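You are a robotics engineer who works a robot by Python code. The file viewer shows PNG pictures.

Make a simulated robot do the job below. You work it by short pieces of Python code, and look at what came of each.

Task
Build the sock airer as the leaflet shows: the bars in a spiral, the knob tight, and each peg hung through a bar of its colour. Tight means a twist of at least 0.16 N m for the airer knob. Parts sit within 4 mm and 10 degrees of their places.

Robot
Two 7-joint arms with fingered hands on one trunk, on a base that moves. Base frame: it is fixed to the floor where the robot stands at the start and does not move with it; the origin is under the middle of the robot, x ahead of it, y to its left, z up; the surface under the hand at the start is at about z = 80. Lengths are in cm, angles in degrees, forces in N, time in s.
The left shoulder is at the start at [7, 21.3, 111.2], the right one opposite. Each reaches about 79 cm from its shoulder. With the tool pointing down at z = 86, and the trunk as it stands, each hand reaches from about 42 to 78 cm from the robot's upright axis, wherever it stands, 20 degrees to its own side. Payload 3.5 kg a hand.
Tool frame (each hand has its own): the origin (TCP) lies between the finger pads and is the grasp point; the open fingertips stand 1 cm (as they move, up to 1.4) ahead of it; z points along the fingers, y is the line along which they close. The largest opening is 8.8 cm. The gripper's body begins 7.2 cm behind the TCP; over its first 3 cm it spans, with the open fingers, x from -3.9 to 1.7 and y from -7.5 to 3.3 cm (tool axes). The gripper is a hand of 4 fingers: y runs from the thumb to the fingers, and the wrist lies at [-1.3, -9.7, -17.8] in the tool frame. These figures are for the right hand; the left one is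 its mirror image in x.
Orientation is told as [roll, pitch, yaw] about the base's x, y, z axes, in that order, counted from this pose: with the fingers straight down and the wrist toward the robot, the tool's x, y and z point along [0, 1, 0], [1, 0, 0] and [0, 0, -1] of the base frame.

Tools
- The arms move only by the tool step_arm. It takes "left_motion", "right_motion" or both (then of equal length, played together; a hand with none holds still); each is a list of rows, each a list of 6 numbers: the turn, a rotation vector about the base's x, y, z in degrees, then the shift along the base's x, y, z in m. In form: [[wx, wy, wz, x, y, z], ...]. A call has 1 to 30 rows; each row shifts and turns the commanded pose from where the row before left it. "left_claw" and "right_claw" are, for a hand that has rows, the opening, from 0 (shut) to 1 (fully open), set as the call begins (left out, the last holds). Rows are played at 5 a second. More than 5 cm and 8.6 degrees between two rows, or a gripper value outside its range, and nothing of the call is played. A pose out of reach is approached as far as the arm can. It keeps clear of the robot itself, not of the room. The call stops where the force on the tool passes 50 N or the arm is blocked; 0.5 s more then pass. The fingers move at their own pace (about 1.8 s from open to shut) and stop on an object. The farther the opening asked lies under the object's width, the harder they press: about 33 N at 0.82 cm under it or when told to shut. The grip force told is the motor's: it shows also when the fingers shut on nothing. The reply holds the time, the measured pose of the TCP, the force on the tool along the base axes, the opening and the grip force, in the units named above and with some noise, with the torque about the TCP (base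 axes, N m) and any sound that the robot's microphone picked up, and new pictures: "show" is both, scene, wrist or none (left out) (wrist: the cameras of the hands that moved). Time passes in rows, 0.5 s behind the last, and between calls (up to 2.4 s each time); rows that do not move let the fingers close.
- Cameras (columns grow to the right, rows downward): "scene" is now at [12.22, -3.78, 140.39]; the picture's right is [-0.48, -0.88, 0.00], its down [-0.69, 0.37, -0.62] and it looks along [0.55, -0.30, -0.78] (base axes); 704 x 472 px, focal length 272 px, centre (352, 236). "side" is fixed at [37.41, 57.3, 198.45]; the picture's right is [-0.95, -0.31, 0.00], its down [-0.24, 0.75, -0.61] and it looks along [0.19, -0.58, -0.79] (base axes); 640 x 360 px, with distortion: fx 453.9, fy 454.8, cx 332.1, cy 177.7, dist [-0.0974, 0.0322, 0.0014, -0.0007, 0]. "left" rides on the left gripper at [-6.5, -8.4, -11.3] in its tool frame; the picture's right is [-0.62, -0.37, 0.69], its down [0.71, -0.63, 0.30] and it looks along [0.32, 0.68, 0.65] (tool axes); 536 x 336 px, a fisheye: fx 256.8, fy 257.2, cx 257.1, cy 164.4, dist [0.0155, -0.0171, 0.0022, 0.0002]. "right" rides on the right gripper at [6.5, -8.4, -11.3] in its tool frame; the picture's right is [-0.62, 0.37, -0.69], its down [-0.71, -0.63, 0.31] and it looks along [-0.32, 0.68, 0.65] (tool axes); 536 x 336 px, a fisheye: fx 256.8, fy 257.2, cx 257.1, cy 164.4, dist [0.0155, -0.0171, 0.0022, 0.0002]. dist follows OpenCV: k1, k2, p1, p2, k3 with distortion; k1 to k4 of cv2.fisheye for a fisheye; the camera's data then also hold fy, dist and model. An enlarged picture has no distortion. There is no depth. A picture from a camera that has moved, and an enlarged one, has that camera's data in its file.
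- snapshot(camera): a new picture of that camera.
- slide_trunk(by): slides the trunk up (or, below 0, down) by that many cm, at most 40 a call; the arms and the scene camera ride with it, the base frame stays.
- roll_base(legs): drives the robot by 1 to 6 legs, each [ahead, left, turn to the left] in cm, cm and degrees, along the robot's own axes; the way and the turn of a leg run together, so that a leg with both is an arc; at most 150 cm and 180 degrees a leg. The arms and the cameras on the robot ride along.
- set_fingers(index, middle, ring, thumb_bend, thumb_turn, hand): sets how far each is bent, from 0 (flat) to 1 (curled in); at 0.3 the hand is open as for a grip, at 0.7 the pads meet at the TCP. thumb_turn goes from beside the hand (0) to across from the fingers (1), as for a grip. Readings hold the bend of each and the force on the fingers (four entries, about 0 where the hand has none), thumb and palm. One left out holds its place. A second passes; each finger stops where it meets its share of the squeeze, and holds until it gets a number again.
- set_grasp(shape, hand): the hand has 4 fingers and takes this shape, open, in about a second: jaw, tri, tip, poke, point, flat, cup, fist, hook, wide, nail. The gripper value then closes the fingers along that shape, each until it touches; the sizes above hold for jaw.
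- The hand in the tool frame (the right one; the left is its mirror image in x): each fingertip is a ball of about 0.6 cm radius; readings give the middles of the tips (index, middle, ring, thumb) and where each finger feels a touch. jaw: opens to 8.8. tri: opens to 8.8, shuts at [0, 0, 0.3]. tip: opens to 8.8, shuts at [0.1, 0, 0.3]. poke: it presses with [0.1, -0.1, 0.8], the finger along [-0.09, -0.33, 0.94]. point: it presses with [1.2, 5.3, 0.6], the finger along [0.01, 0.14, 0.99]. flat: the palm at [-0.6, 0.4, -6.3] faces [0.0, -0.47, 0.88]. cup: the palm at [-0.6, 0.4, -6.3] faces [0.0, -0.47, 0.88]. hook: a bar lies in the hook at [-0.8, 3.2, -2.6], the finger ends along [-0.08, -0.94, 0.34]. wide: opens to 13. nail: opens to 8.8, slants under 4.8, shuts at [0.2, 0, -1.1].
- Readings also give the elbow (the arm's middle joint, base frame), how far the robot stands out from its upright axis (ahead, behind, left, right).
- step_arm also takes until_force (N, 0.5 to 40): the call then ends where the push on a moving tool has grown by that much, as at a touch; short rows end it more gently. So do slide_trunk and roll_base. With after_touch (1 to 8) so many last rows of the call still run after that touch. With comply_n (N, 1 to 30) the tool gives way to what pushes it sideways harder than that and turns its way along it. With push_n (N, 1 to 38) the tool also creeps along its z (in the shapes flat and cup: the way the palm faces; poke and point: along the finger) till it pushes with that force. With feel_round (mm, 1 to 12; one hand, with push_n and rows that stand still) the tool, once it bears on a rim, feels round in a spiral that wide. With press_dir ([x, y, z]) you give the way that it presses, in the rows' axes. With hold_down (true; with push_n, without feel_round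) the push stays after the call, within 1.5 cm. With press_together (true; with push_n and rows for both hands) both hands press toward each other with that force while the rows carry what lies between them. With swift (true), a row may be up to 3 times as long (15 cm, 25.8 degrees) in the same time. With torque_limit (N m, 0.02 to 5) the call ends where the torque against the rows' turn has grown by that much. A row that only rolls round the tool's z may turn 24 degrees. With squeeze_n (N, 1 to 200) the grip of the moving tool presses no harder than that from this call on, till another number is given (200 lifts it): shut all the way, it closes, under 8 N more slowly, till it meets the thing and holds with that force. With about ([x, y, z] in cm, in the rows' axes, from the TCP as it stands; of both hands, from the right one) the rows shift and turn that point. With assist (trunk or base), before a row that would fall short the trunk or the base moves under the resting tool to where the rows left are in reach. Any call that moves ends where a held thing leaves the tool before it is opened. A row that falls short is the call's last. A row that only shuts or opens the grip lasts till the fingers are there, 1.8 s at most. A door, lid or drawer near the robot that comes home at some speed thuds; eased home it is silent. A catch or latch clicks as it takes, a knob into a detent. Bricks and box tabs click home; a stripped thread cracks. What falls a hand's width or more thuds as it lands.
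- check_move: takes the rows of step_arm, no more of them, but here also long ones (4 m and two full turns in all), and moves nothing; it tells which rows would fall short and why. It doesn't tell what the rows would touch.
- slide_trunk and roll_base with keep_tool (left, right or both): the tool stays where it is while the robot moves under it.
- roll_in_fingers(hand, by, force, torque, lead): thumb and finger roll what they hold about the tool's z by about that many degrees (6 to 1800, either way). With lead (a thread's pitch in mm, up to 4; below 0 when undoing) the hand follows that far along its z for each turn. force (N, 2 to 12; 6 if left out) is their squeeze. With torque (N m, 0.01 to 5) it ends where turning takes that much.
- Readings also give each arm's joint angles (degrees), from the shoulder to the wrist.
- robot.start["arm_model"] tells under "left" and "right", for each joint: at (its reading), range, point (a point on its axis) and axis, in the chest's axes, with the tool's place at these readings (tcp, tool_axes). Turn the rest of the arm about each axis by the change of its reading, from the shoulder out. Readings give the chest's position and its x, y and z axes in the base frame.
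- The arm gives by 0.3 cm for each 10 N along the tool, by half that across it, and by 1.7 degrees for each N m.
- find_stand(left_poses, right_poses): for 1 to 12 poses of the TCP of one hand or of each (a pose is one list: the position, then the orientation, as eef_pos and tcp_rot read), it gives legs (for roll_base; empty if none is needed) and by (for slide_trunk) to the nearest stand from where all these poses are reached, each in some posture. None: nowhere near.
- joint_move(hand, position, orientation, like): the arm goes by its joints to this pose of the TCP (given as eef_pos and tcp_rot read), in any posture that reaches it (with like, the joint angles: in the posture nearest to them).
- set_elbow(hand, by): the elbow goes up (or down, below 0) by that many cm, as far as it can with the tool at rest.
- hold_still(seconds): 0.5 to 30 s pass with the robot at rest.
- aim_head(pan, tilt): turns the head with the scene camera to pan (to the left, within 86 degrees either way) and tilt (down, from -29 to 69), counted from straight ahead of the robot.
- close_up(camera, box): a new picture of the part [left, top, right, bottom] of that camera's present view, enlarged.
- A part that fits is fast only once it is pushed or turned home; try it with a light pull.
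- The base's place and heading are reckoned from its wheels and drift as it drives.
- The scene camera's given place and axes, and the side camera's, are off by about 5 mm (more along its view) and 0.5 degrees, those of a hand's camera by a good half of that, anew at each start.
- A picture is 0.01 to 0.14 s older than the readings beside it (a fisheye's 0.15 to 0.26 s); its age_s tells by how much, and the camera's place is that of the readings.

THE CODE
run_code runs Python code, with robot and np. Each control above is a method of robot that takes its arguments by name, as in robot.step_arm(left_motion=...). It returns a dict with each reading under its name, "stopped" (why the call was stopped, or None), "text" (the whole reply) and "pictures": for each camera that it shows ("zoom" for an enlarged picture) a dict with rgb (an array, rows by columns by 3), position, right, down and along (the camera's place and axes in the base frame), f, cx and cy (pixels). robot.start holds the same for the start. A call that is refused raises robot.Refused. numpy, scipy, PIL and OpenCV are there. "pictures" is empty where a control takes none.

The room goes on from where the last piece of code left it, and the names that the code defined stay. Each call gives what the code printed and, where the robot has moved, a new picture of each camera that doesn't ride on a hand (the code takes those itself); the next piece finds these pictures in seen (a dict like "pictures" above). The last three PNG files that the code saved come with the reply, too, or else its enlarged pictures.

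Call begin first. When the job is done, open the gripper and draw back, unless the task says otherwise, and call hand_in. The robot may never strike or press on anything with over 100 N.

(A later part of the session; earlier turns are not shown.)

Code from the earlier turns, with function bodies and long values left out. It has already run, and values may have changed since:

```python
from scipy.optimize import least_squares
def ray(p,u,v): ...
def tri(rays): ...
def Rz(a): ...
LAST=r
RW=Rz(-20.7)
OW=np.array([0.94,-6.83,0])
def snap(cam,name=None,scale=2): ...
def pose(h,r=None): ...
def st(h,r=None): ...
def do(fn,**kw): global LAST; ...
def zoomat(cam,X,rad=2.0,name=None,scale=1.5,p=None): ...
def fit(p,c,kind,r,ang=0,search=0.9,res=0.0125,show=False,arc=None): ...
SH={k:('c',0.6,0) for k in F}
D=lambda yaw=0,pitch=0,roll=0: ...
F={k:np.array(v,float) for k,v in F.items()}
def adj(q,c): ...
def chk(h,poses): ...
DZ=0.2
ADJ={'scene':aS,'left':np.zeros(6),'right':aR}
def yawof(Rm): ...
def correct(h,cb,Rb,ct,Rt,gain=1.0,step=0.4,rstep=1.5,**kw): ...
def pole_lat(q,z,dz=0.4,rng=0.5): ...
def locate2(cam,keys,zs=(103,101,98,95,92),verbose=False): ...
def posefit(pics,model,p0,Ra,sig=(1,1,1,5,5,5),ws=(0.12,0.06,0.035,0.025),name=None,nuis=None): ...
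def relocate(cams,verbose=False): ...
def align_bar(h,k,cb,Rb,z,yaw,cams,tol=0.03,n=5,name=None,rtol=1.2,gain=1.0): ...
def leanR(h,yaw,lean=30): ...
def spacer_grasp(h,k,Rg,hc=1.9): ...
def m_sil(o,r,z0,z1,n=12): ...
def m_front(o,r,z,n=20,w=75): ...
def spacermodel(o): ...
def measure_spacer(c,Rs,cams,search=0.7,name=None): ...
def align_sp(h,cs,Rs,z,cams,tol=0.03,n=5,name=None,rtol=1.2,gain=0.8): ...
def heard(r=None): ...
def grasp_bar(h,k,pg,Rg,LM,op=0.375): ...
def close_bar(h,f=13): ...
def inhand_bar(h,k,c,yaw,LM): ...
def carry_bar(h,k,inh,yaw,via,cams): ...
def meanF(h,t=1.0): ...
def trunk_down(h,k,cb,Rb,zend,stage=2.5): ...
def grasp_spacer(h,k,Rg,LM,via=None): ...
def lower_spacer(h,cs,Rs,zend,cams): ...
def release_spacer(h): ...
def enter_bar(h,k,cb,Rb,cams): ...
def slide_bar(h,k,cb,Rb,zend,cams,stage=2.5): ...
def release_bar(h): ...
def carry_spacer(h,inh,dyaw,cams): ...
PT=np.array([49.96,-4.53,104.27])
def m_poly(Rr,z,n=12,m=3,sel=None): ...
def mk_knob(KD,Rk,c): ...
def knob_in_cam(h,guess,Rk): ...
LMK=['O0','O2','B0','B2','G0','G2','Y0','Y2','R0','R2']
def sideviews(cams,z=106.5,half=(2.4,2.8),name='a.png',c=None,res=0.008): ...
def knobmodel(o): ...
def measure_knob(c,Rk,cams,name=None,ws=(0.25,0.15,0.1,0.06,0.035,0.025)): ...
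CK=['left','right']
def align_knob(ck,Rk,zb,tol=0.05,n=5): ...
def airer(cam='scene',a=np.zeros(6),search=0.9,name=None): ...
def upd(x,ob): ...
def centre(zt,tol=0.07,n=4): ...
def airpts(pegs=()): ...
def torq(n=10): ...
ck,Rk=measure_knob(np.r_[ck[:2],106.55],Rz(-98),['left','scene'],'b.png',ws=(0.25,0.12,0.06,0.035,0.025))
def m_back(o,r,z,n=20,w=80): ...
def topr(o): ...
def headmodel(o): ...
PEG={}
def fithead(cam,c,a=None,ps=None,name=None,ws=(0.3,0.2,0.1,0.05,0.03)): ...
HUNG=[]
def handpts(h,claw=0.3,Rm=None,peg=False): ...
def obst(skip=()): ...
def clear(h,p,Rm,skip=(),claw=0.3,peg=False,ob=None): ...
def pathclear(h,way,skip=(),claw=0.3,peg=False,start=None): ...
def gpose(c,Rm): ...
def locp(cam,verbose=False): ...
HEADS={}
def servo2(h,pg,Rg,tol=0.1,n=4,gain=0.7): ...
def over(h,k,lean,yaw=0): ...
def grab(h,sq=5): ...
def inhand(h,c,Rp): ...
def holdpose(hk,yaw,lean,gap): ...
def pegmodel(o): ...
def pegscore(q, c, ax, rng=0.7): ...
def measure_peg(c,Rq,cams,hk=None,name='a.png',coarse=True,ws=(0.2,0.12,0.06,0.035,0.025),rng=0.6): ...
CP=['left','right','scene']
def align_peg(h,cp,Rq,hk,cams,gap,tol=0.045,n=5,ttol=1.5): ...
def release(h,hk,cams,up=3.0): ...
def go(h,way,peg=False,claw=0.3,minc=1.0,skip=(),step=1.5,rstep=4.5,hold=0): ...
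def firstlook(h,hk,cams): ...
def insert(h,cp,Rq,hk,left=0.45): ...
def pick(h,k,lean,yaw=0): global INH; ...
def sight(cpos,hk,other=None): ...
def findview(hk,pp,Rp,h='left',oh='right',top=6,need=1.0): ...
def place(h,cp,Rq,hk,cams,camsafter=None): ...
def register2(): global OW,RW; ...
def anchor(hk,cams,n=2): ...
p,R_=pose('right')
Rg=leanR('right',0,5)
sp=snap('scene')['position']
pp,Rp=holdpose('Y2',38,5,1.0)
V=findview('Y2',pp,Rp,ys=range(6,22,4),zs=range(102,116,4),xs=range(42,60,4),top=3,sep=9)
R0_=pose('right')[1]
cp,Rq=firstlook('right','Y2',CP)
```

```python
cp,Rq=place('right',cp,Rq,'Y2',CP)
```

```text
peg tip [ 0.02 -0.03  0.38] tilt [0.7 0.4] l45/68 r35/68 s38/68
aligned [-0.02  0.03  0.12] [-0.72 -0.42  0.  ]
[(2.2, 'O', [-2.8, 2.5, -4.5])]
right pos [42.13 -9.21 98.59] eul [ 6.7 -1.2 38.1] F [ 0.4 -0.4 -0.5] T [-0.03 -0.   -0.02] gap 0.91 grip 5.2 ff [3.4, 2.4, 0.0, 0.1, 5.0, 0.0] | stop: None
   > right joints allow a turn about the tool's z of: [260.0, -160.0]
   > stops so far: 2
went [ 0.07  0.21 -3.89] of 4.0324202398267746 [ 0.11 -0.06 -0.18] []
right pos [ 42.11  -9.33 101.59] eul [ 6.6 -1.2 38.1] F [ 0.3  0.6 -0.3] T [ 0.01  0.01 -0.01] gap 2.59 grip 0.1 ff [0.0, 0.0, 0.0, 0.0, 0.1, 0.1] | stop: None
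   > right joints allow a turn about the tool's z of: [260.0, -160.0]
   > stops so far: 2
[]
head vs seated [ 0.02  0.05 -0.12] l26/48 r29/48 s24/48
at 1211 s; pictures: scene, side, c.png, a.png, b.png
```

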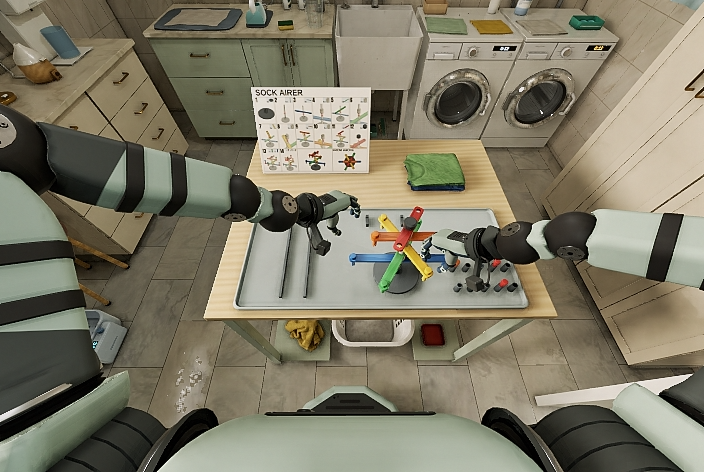

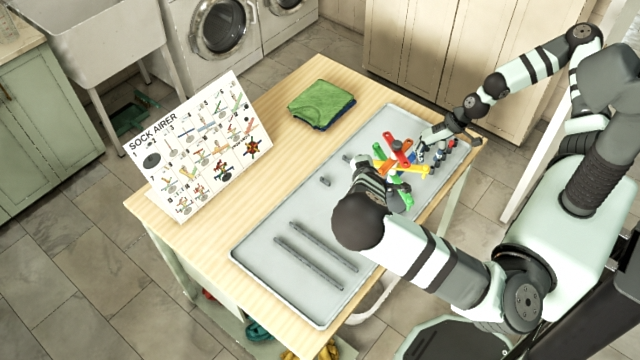

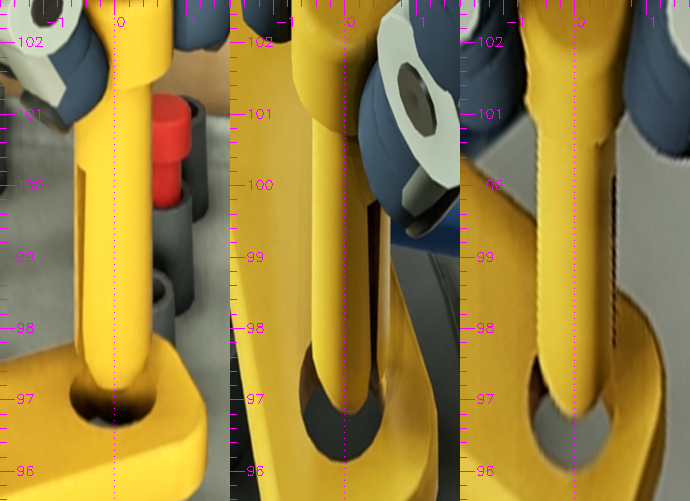

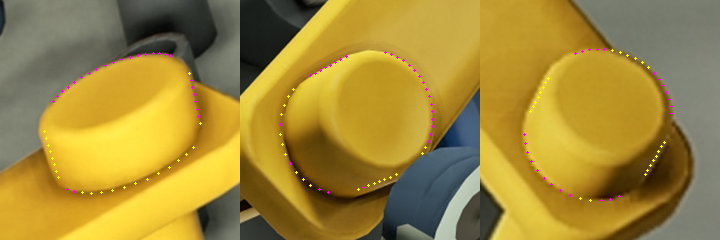

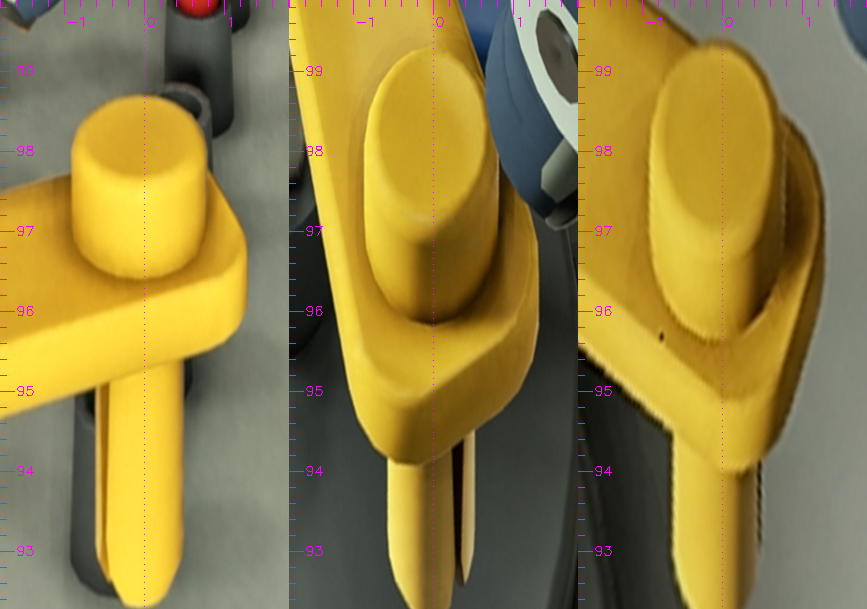

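```python
HR=0.825
p,R_=pose('right'); Rg=leanR('right',0,12)
print(clear('right',gpose(PEG['O00'],Rg)-[0,0,DZ],Rg,['O00'],claw=0.33))
go('right',[(p+[-1.5,-3,2],R_),(np.array([44,-24,101.]),Rg),(np.array([51,-24.5,94.]),Rg),(np.array([51,-23,90.]),Rg)],minc=1.5,step=2)
pick('right','O00',12)
sp=snap('scene')['position']; lp=snap('left')['position']
for yaw in(-30,-15,0,15,30):
    pp,Rp=holdpose('O2',yaw,12,1.0)
    print(yaw,clear('right',pp,Rp,['O']),clear('right',pp-[0,0,4.8],Rp,['O']),round(sight(sp,'O2',('right',pp,Rp)),1),round(sight(lp,'O2',('right',pp,Rp)),1),chk('right',[(np.array([50,-20,108.]),Rp),(pp,Rp),(pp-[0,0,5],Rp)])[:120])
```

```text
(2.8, 'B', [0.0, -3.4, -3.0])
[(2.3, 'pegY2'), (4.3, 'pegY2'), (5.7, 'B'), (3.1, 'O00')] every row is in reach
right ['O00', 'R03', 'hB2'] [-0.06  0.   -0.02 -0.06 -0.1   0.08] cost 7.7
right ['O00', 'R03', 'hB2'] [ 0.08  0.08 -0.11 -0.14  0.01  0.05] cost 8.4
servo 3 err [0.06 0.02 0.06] rot [-0.04  0.12 -0.14]
right pos [ 50.99 -22.14  85.66] eul [12.  -0.2  0.2] F [0.4 1.1 0.6] T [0.   0.   0.02] gap 2.73 grip 0.0 ff [0.1, 0.0, 0.0, 0.0, 0.1, 0.0] | stop: None
   > right joints allow a turn about the tool's z of: [120.0, -100.0]
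   > stops so far: 2
right pos [ 51.02 -22.14  85.67] eul [12.  -0.2  0.2] F [-0.1  0.1  0.1] T [-0.01  0.02  0.  ] gap 1.23 grip 5.5 ff [2.5, 1.9, 0.1, 0.0, 4.3, 0.0] | stop: None
   > right joints allow a turn about the tool's z of: [120.0, -100.0]
   > stops so far: 2
[[0.51, 0.97, 0.31], [-0.44, 0.81, 0.29], None, [-0.01, -0.75, 0.23]] [[0.79, 1.3, 0.3], [-0.79, 1.12, 0.28], [-2.03, -0.39, -5.41], [-0.16, -1.11, 0.16]] [-0.05  0.09  0.2 ]
[[0.49, 0.87, 0.31], [-0.32, 0.81, 0.21], None, [0.12, -0.61, 0.28]] 0.9 []
-30 (4.5, 'pole', [0.0, -1.9, 0.3]) (4.1, 'R', [0.8, 2.2, -0.4]) 0.8 0.8 every row is in reach
-15 (4.2, 'R', [0.8, 1.9, 0.3]) (3.5, 'R', [0.9, 3.2, -3.0]) 0.8 0.8 every row is in reach
0 (3.9, 'R', [0.8, 1.9, 0.3]) (2.8, 'R', [0.9, 3.2, -3.0]) 1.0 0.8 every row is in reach
15 (3.6, 'R', [0.8, 1.9, 0.3]) (2.2, 'R', [0.9, 3.2, -3.0]) 1.2 0.8 every row is in reach
30 (3.5, 'R', [0.8, 1.9, 0.3]) (1.7, 'R', [0.9, 3.2, -3.0]) 1.5 0.8 every row is in reach
at 1230 s; pictures: scene, side, a.png
```

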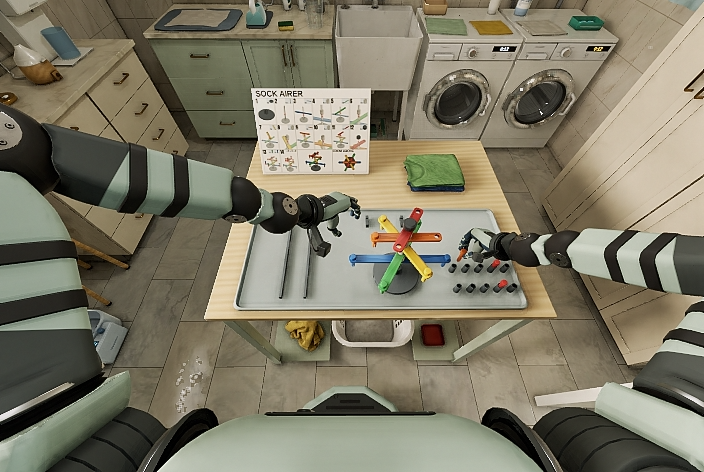

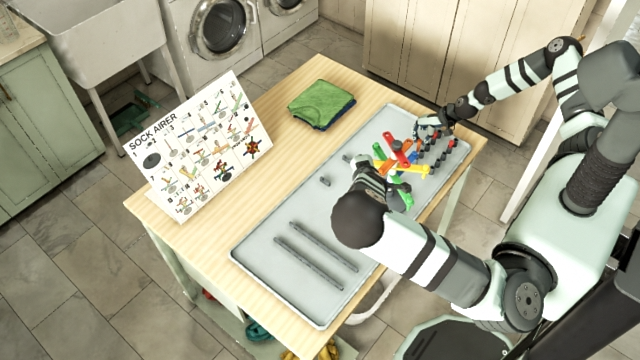

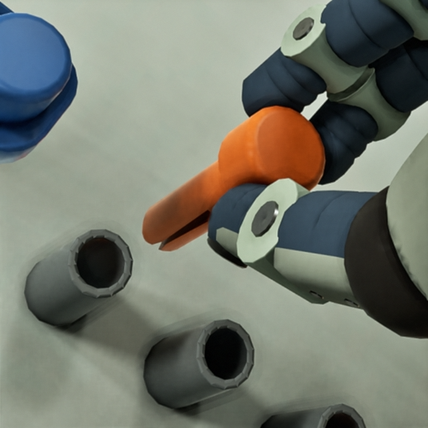

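```python
pp,Rp=holdpose('O2',12,12,1.0)
for d in([0,0,3],[-3,0,3],[-3,0,0],[0,0,6]): print(d,round(sight(lp+d,'O2',('right',pp,Rp)),1))
p,R_=pose('left'); go('left',[(p+[-3,0,3],R_)],claw=0.5,hold=2,minc=3)
p,R0_=pose('right')
go('right',[(p+[0,-2,2],R0_),(np.array([51,-22,106.]),R0_),(pp+[0,-2,1.5],Rp),(pp,Rp)],peg=True,claw=0.15,minc=0.8,step=2,hold=3)
st('right')
cp,Rq=firstlook('right','O2',CP)
```

```text
[0, 0, 3] 1.4
[-3, 0, 3] 1.7
[-3, 0, 0] 1.1
[0, 0, 6] 1.7
[(5.6, 'pegO0')] every row is in reach
[(2.6, 'B'), (4.6, 'B'), (2.6, 'O'), (1.0, 'O')] every row is in reach
right pos [ 49.81 -12.05 106.96] eul [12.   0.2 11.9] F [-0.1 -0.6  0.1] T [-0.   -0.02 -0.03] gap 1.09 grip 5.2 ff [3.3, 2.0, 0.0, 0.0, 4.4, 0.0] | stop: None
   > right joints allow a turn about the tool's z of: [240.0, -220.0]
   > stops so far: 2
left ['O2', 'R0', 'R2', 'hG0', 'hB2', 'hB0', 'hY0', 'hO0', 'hY2'] [ 0.14 -0.02 -0.07 -0.12 -0.06 -0.14] cost 22.6
right ['R0', 'R2', 'hG0', 'hB2', 'hB0', 'hO0', 'hY2'] [ 0.02 -0.06 -0.02  0.41 -0.15 -0.17] cost 12.9
scene ['O2', 'R0', 'R2', 'R03', 'R13', 'hY0'] [ 0.09  0.01  0.    0.01 -0.07 -0.01] cost 7.3
peg tip [-0.3   0.5   1.17] tilt [2.9 0.6] l49/68 r48/68 s39/68
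at 1235 s; pictures: scene, side, a.png, b.png
```

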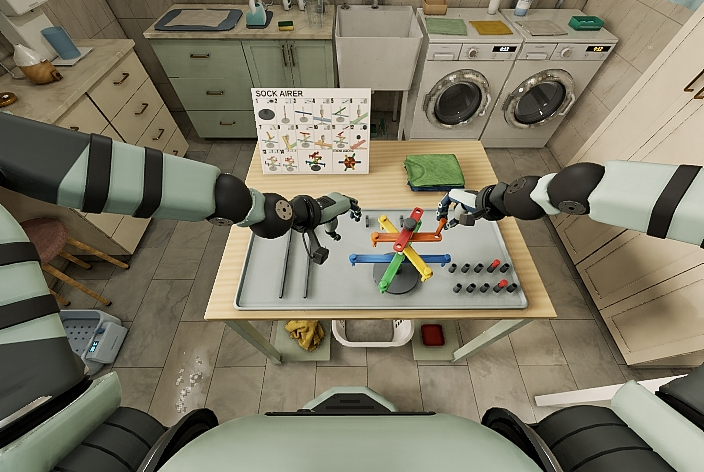

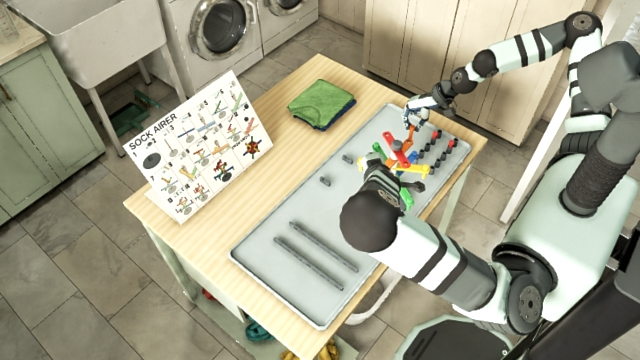

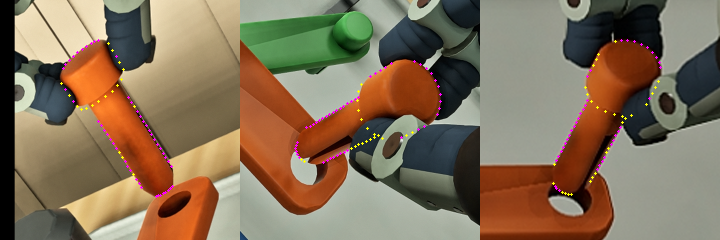

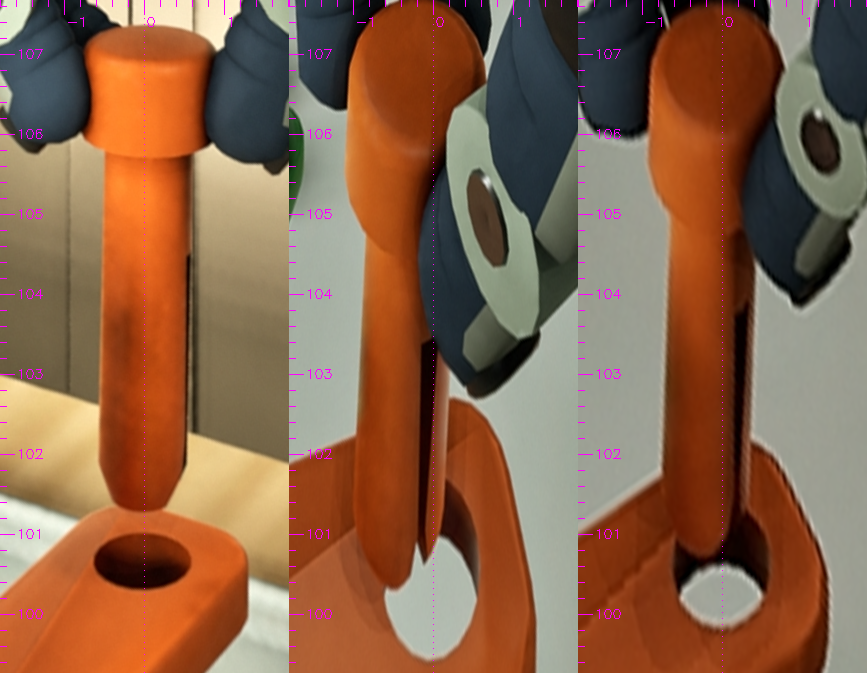

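```python
cp,Rq=place('right',cp,Rq,'O2',CP)
```

```text
peg tip [-0.01  0.02  0.56] tilt [1.1 0.4] l47/68 r44/68 s35/68
aligned [ 0.01 -0.02 -0.06] [-1.06 -0.45  0.  ]
[(2.1, 'R', [0.9, 3.2, -3.0])]
right pos [ 49.88 -12.42 102.14] eul [ 9.3  0.  11.9] F [-0.3 -0.4 -0.1] T [0.02 0.03 0.01] gap 1.08 grip 4.9 ff [3.5, 2.0, 0.1, 0.1, 4.6, 0.1] | stop: None
   > right joints allow a turn about the tool's z of: [240.0, -220.0]
   > stops so far: 2
went [-0.18 -0.15 -4.19] of 4.211398208459696 [ 0.01  0.39 -0.21] []
right pos [ 50.14 -12.37 105.02] eul [ 9.3  0.  11.9] F [1.3 0.1 0.2] T [0.01 0.01 0.01] gap 2.6 grip 0.1 ff [0.0, 0.0, 0.1, 0.0, 0.0, 0.1] | stop: None
   > right joints allow a turn about the tool's z of: [240.0, -220.0]
   > stops so far: 2
[]
head vs seated [ 0.   -0.06 -0.17] l33/48 r36/48 s25/48
at 1247 s; pictures: scene, side, c.png, a.png, b.png
```

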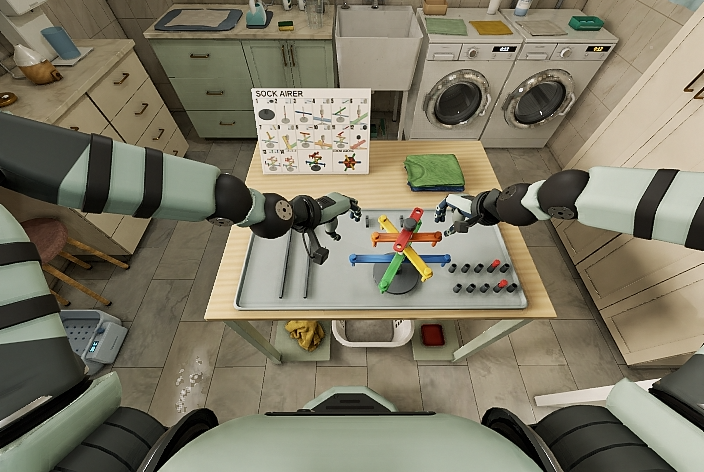

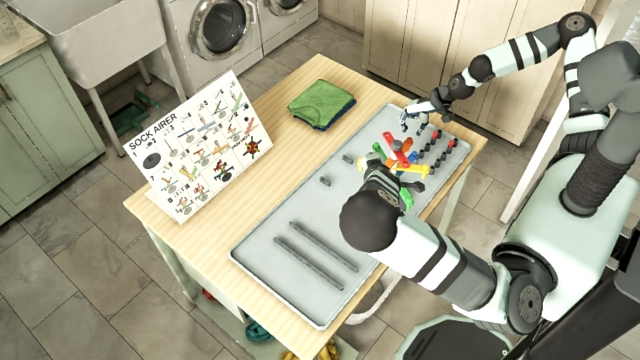

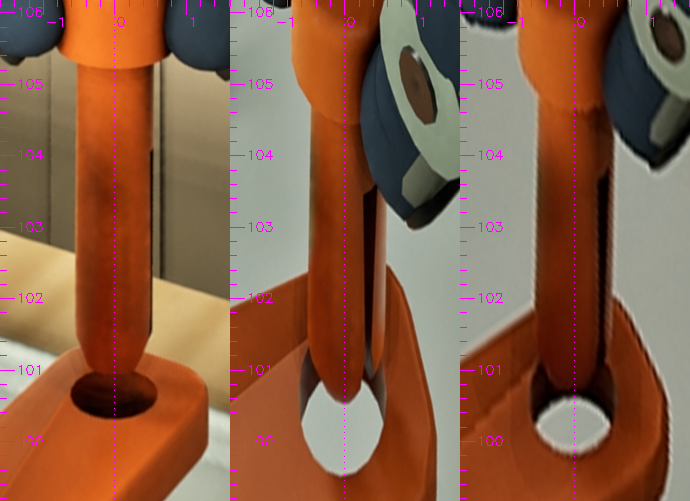

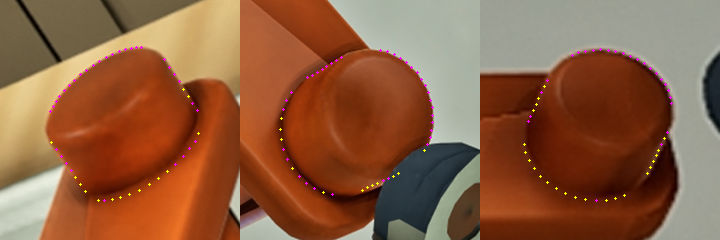

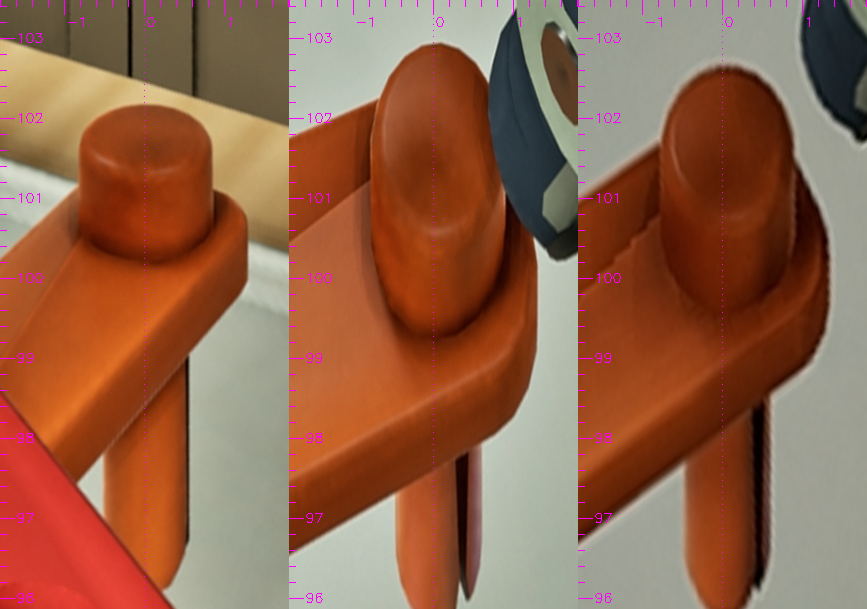

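```python
for k in HEADS: HEADS[k][2]=F[k][2]+1.12
p,R_=pose('right'); Rg=leanR('right',0,5)
go('right',[(p+[0,-4,2],R_),(np.array([51,-30,101.]),Rg),(np.array([51,-34,93.]),Rg)],minc=1.5,step=2)
pick('right','R03',5)
sp=snap('scene')['position']; lp=snap('left')['position']
for yaw in(15,30,45,60,75):
    pp,Rp=holdpose('R0',yaw,5,1.0)
    print(yaw,clear('right',pp,Rp,['R']),clear('right',pp-[0,0,4.8],Rp,['R']),round(sight(sp,'R0',('right',pp,Rp)),1),round(sight(lp,'R0',('right',pp,Rp)),1),chk('right',[(np.array([54,-20,111.]),Rp),(pp,Rp),(pp-[0,0,5],Rp)])[:120])
```

```text
[(2.2, 'pegO2'), (4.9, 'pegO2'), (5.9, 'R03')] every row is in reach
right ['R03', 'R13'] [-0.02  0.11 -0.03 -0.06 -0.    0.01] cost 1.2
right ['R03', 'R13'] [-0.06  0.17 -0.05 -0.05 -0.04  0.  ] cost 2.2
servo 0 err [0.02 0.12 0.08] rot [-0.   -0.04  0.15]
right pos [ 51.06 -34.15  85.75] eul [ 5.   0.  -0.1] F [ 0.5 -0.5 -0.9] T [0.02 0.02 0.04] gap 2.81 grip 0.1 ff [0.0, 0.0, 0.0, 0.0, 0.1, 0.1] | stop: None
   > right joints allow a turn about the tool's z of: [110.0, -70.0]
   > stops so far: 2
right pos [ 51.05 -34.17  85.74] eul [ 5.   0.  -0.1] F [-0.1  0.3  0.4] T [ 0.02  0.04 -0.01] gap 1.05 grip 5.0 ff [3.3, 2.2, 0.0, 0.0, 5.4, 0.0] | stop: None
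   > right joints allow a turn about the tool's z of: [110.0, -70.0]
   > stops so far: 2
[[0.51, 0.89, 0.28], [-0.51, 0.76, 0.34], None, [-0.08, -0.56, 0.36]] [[0.7, 1.15, 0.3], [-0.84, 1.1, 0.26], [-2.04, -0.49, -5.3], [-0.01, -1.07, 0.31]] [-0.11 -0.01  0.  ]
[[0.49, 0.92, 0.3], [-0.5, 0.86, 0.35], None, [0.05, -0.74, 0.28]] 1.01 []
15 (4.0, 'pole', [0.0, -1.9, 0.3]) (2.1, 'pole', [0.0, -2.4, -1.0]) 1.3 0.4 every row is in reach
30 (4.3, 'pole', [0.0, -1.9, 0.3]) (2.7, 'pole', [0.0, -1.9, 0.3]) 1.6 0.4 every row is in reach
45 (4.7, 'pole', [0.0, -1.9, 0.3]) (3.2, 'pole', [0.0, -1.9, 0.3]) 1.7 0.4 every row is in reach
60 (4.6, 'pole', [0.8, 1.9, 0.3]) (3.1, 'pole', [0.8, 1.9, 0.3]) 1.7 0.4 every row is in reach
75 (4.3, 'pole', [0.8, 1.9, 0.3]) (2.5, 'pole', [0.8, 1.9, 0.3]) 1.7 0.4 every row is in reach
at 1263 s; pictures: scene, side, a.png
```

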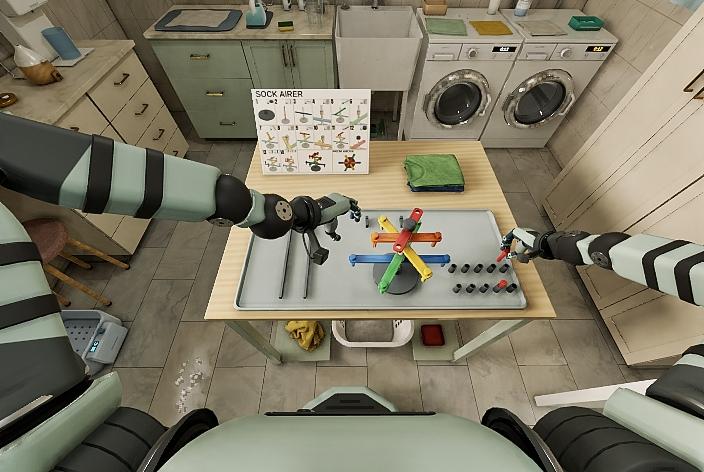

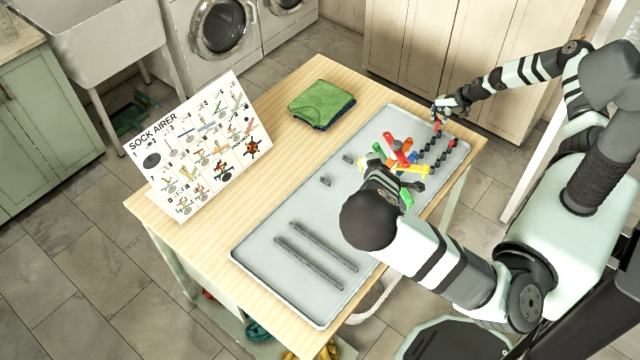

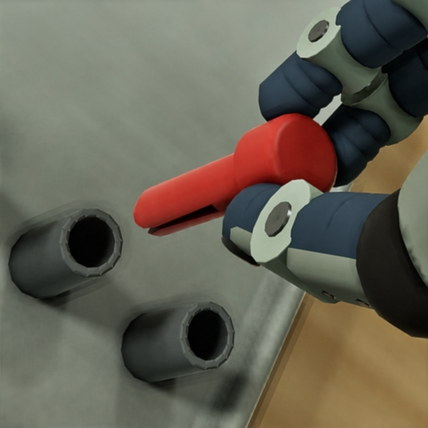

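```python
pp,Rp=holdpose('R0',40,5,1.0)
V=findview('R0',pp,Rp,ys=range(6,22,4),zs=range(106,120,4),xs=range(52,68,4),top=3,sep=9,need=1.5)
p,R_=pose('left')
go('left',[(p+[3,3,2],R_),V[0]],claw=0.5,hold=2,minc=3)
p,R0_=pose('right')
go('right',[(np.array([52,-30,104.]),R0_),(np.array([55,-18,112.]),Rp),(pp+[0.5,-0.5,1.5],Rp),(pp,Rp)],peg=True,claw=0.15,minc=0.8,step=2,hold=3)
st('right')
cp,Rq=firstlook('right','R0',CP)
```

```text
1.25 [ 64.   6. 110.] -40.0 [ 52.    9.2 119.3] 1.8
1.13 [ 64.   6. 110.] -60.0 [ 53.8  13.1 119.3] 2.0
1.12 [ 64.  10. 110.] -40.0 [ 52.   13.2 119.3] 2.1
[(8.0, 'pegO0'), (11.0, 'O')] every row is in reach
[(5.2, 'R13'), (8.4, 'O'), (2.5, 'R'), (1.0, 'R')] every row is in reach
right pos [ 55.09  -7.47 110.53] eul [ 5.1  0.2 39.9] F [ 0.   0.8 -0.9] T [-0.01 -0.    0.  ] gap 0.8 grip 4.8 ff [3.9, 3.1, 0.0, 0.0, 5.0, 0.0] | stop: None
   > right joints allow a turn about the tool's z of: [130.0, -110.0]
   > stops so far: 2
left ['R0', 'hG0', 'hY0'] [ 0.17 -0.07 -0.15  0.02  0.1  -0.02] cost 3.6
right ['R2', 'hY0', 'hO0', 'hY2', 'hO2'] [-0.04 -0.03 -0.09  0.05 -0.06 -0.01] cost 10.9
scene ['R2', 'R13', 'hY2', 'hO2'] [ 0.11  0.03  0.03 -0.01 -0.07 -0.06] cost 7.6
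peg tip [-0.45  0.37  1.03] tilt [3.  4.4] l34/68 r47/68 s43/68
at 1272 s; pictures: scene, side, a.png, b.png
```

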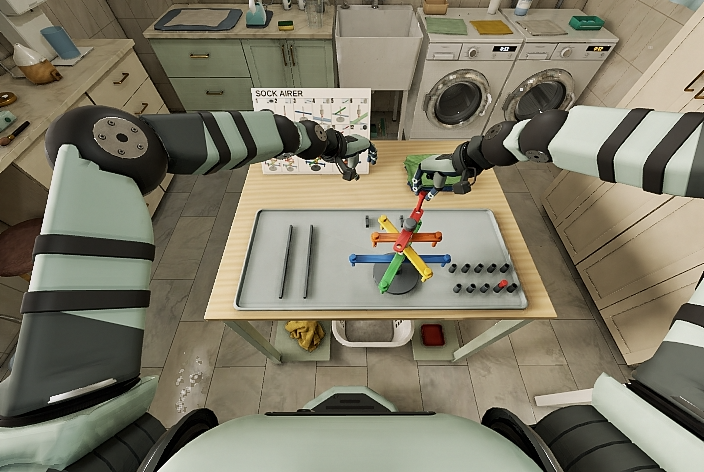

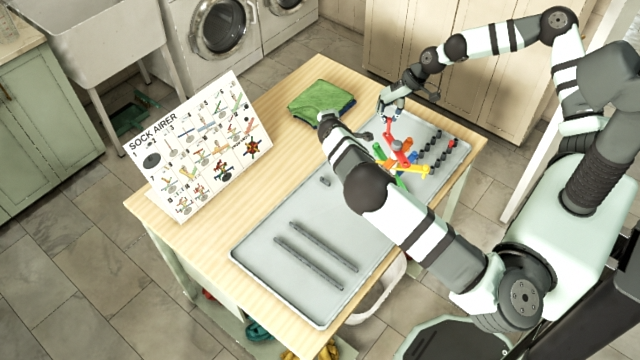

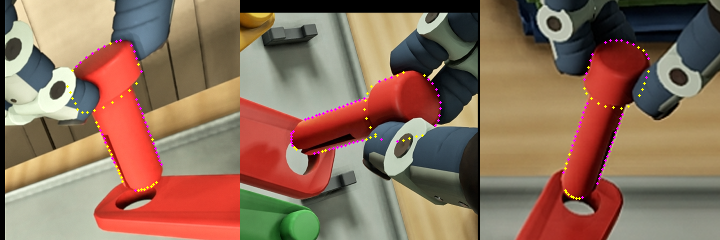

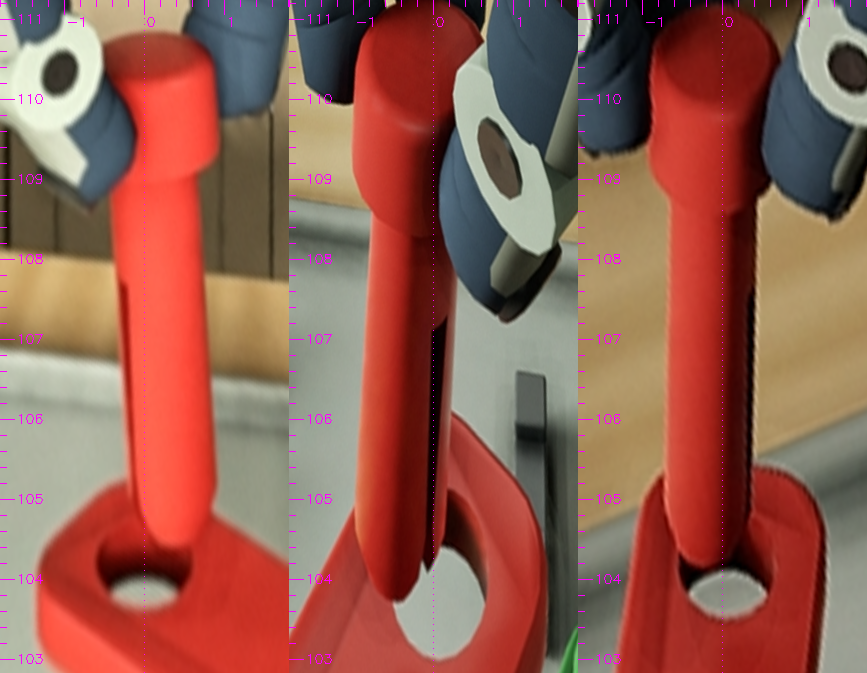

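```python
F['R0']=F['R0']+[0.01,-0.05,0]
cp,Rq=place('right',cp,Rq,'R0',CP)
```

```text
peg tip [ 0.   -0.09  0.66] tilt [-2.1 -0.7] l39/68 r43/68 s36/68
peg tip [ 0.07 -0.02  0.45] tilt [ 0.  -0.3] l41/68 r42/68 s36/68
peg tip [-0.13  0.12  0.5 ] tilt [1.5 0.5] l45/68 r43/68 s35/68
peg tip [0.02 0.07 0.48] tilt [0.2 0.2] l36/68 r41/68 s40/68
[(3.4, 'pole', [0.0, -1.9, 0.3])]
right pos [ 55.15  -7.64 105.94] eul [ 1.1 -1.9 40.2] F [0.1 0.  0.6] T [0.02 0.02 0.02] gap 1.1 grip 5.2 ff [4.5, 1.6, 0.0, 0.0, 5.2, 0.0] | stop: None
   > right joints allow a turn about the tool's z of: [140.0, -200.0]
   > stops so far: 2
went [-0.1  -0.06 -4.06] of 4.133574163362195 [-0.07  0.16  0.17] []
right pos [ 55.18  -7.65 108.91] eul [ 0.6 -1.4 40.2] F [ 0.5 -0.1  0.5] T [-0.02 -0.01  0.  ] gap 2.56 grip 0.0 ff [0.0, 0.0, 0.0, 0.1, 0.0, 0.0] | stop: None
   > right joints allow a turn about the tool's z of: [140.0, -200.0]
   > stops so far: 2
[]
head vs seated [ 0.08  0.   -0.01] l15/48 r28/48 s7/48
at 1288 s; pictures: scene, side, c.png, a.png, b.png
```

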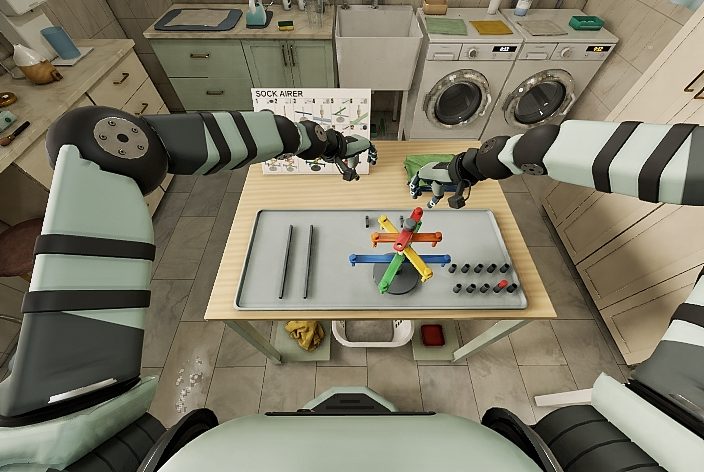

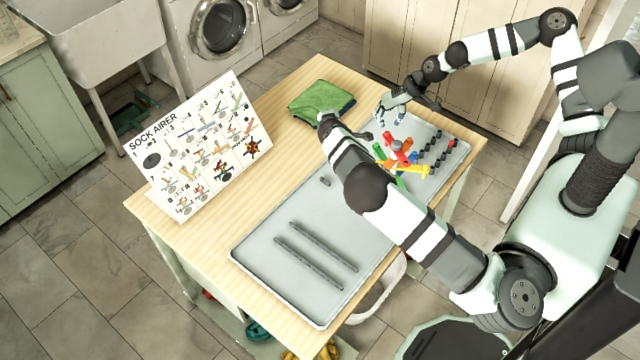

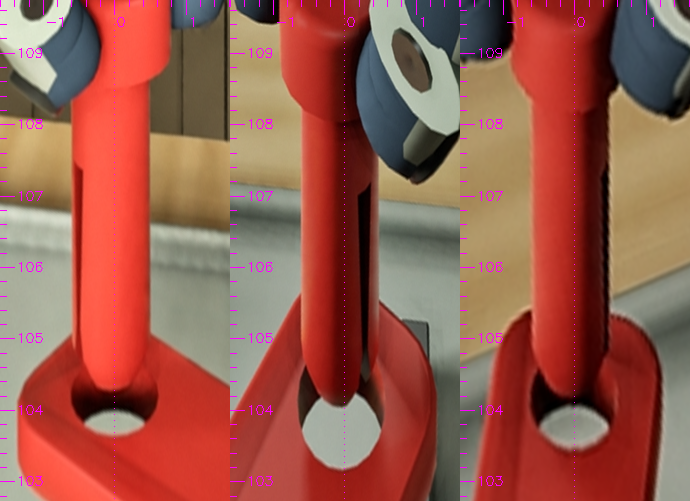

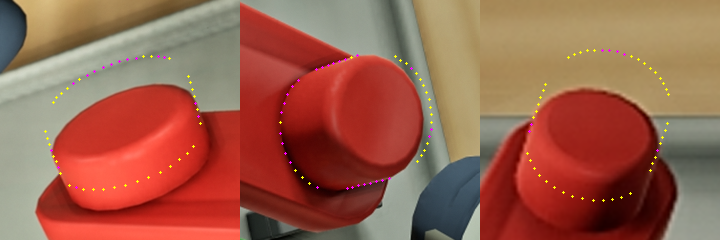

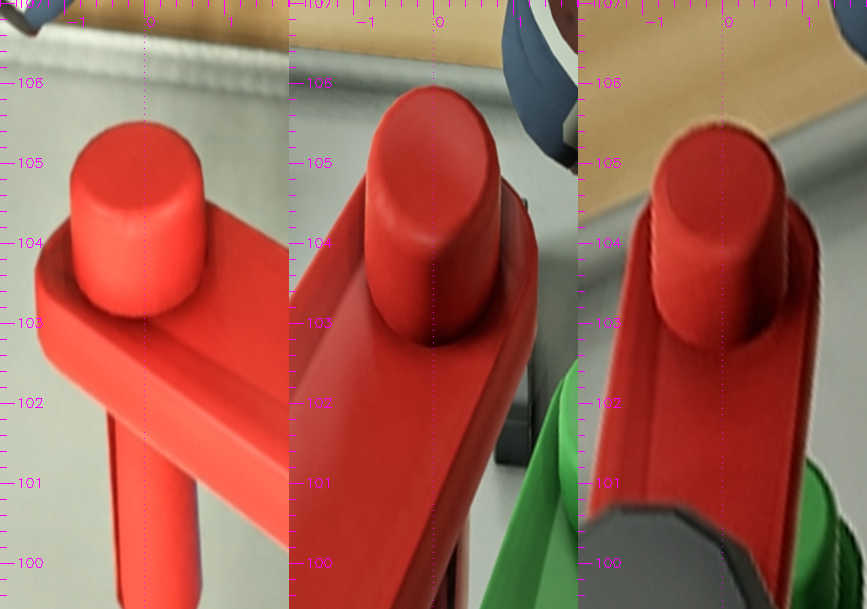

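```python
HEADS['R0'][2]=F['R0'][2]+1.12
print(LAST['chest position']); do('hold_still',seconds=1.5); print(LAST['chest position'])
for cam in CP: locp(cam,True)
sideviews(CP,z=F['R0'][2]-1,half=(1.8,3.8),name='b.png',c=F['R0'],res=0.0125)
```

```text
[4.3, 1.77, 126.58]
[4.31, 1.76, 126.58]
left ['hG0', 'hY0'] [ 0.14 -0.06 -0.06  0.02  0.09 -0.04] cost 2.2
right ['R2', 'hG0', 'hB0', 'hY0', 'hO0', 'hO2', 'hR0'] [-0.06  0.06 -0.    0.33 -0.08 -0.11] cost 29.1
scene ['R2', 'R13', 'hY0', 'hY2', 'hO2'] [ 0.04  0.02  0.02 -0.03 -0.04 -0.08] cost 17.7
at 1289 s; pictures: scene, side, b.png
```

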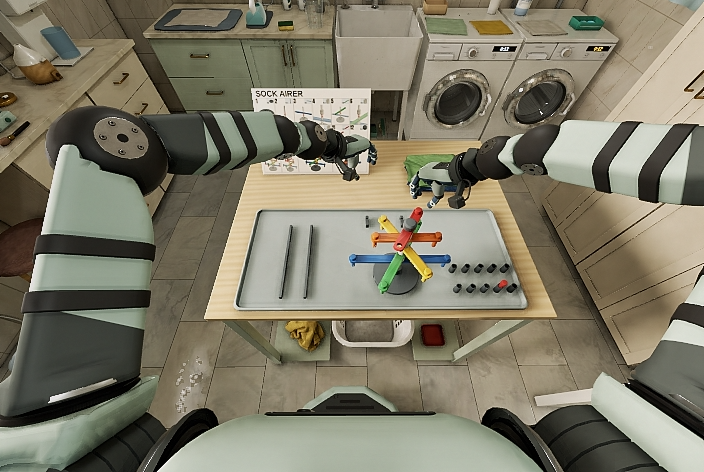

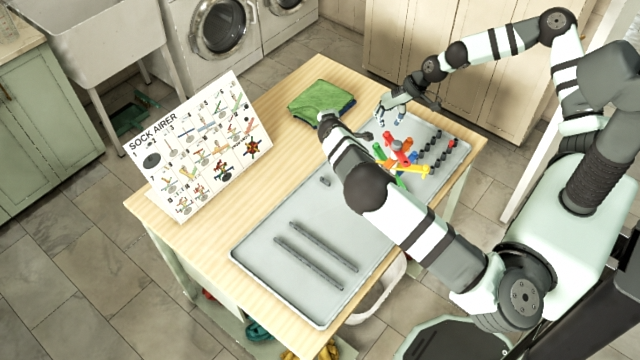

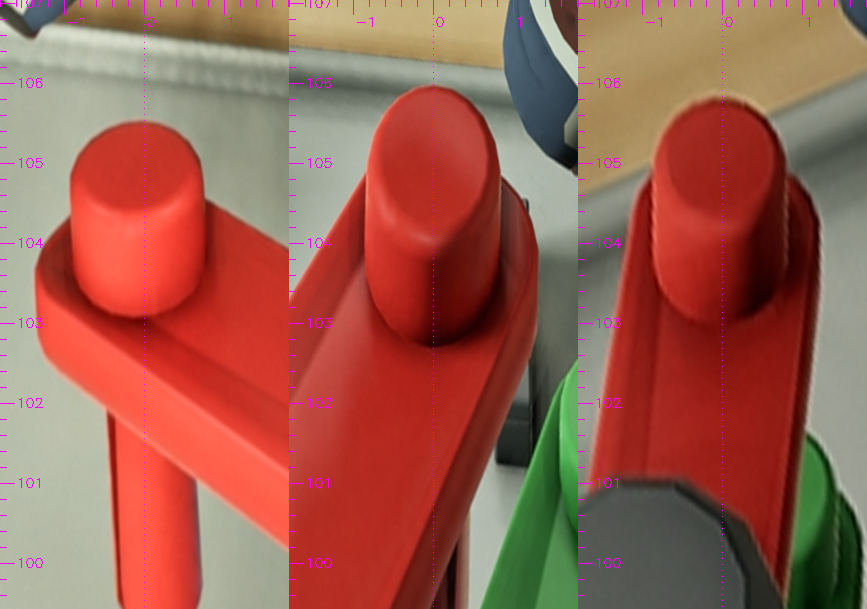

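```python
LMK_all=list(LMK); LMK=[k for k in LMK if k[0]!='R']; hR0=HEADS['R0'].copy(); HUNG.remove('R0')
p,R_=pose('right'); go('right',[(p+[-1,-3,3],R_)],hold=3)
p,R_=pose('left'); go('left',[(np.array([55,13,111.]),D(-55,-15,-6))],claw=0.5,hold=3,minc=3)
for cam in CP: locp(cam,True)
rays=[]
for cam in CP:
    q=adj(zoomat(cam,F['R2'],rad=1.8),ADJ[cam]); o=fit(q,F['R2'],'c',0.6,search=0.8)
    if o is not None: print(cam,o['X']-F['R2'],o['q']); rays.append(ray(q,*o['uv']))
X,e=tri(rays); print('R2 moved',X-F['R2'],e)
pics=[adj(zoomat(cam,hR0-[0,0,.6],rad=2),ADJ[cam]) for cam in CP]
c,_,inl,nu=posefit(pics,headmodel,hR0-[0,0,0.3],np.eye(3),sig=(1,1,1,2,2,.01),ws=(0.25,0.2,0.12,0.06,0.035),name='a.png'); print('R0 head',c-hR0,inl)
ck,Rk=measure_knob(np.r_[ck[:2],106.55],Rz(-98),CP,'b.png')
zoomat('left',PT+[0,0,0.5],rad=6,name='c.png');
```

```text
[(3.4, 'R')] every row is in reach
[(12.3, 'O')] every row is in reach
left ['R13', 'hG0', 'hB0', 'hY0', 'hO0', 'hY2'] [ 0.03 -0.15 -0.09 -0.32 -0.03 -0.1 ] cost 9.3
right ['hG0', 'hG2', 'hB0', 'hY0', 'hO0', 'hY2', 'hO2'] [ 0.05  0.02  0.07  0.36  0.04 -0.22] cost 14.8
scene ['R13', 'hY2', 'hO2'] [ 0.   -0.01 -0.01 -0.01 -0.03 -0.03] cost 5.5
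left [ 0.07 -0.63  0.  ] 0.6111111111111112
right [0.1  0.18 0.  ] 0.9583333333333334
scene [ 0.34 -0.01  0.  ] 0.9722222222222222
R2 moved [0.06 0.01 0.43] [0.04023315220598014, 0.05034707310882696, 0.06924853819190131]
R0 head [ 0.12 -0.04 -0.33] l39/48 r31/48 s25/48
knob [ 49.93  -4.5  106.57] bottom off [-0.04 -0.02] tilt [-1.2  0.3] yaw -97.4 l55/87 r60/87 s39/87
at 1293 s; pictures: scene, side, a.png, b.png, c.png
```

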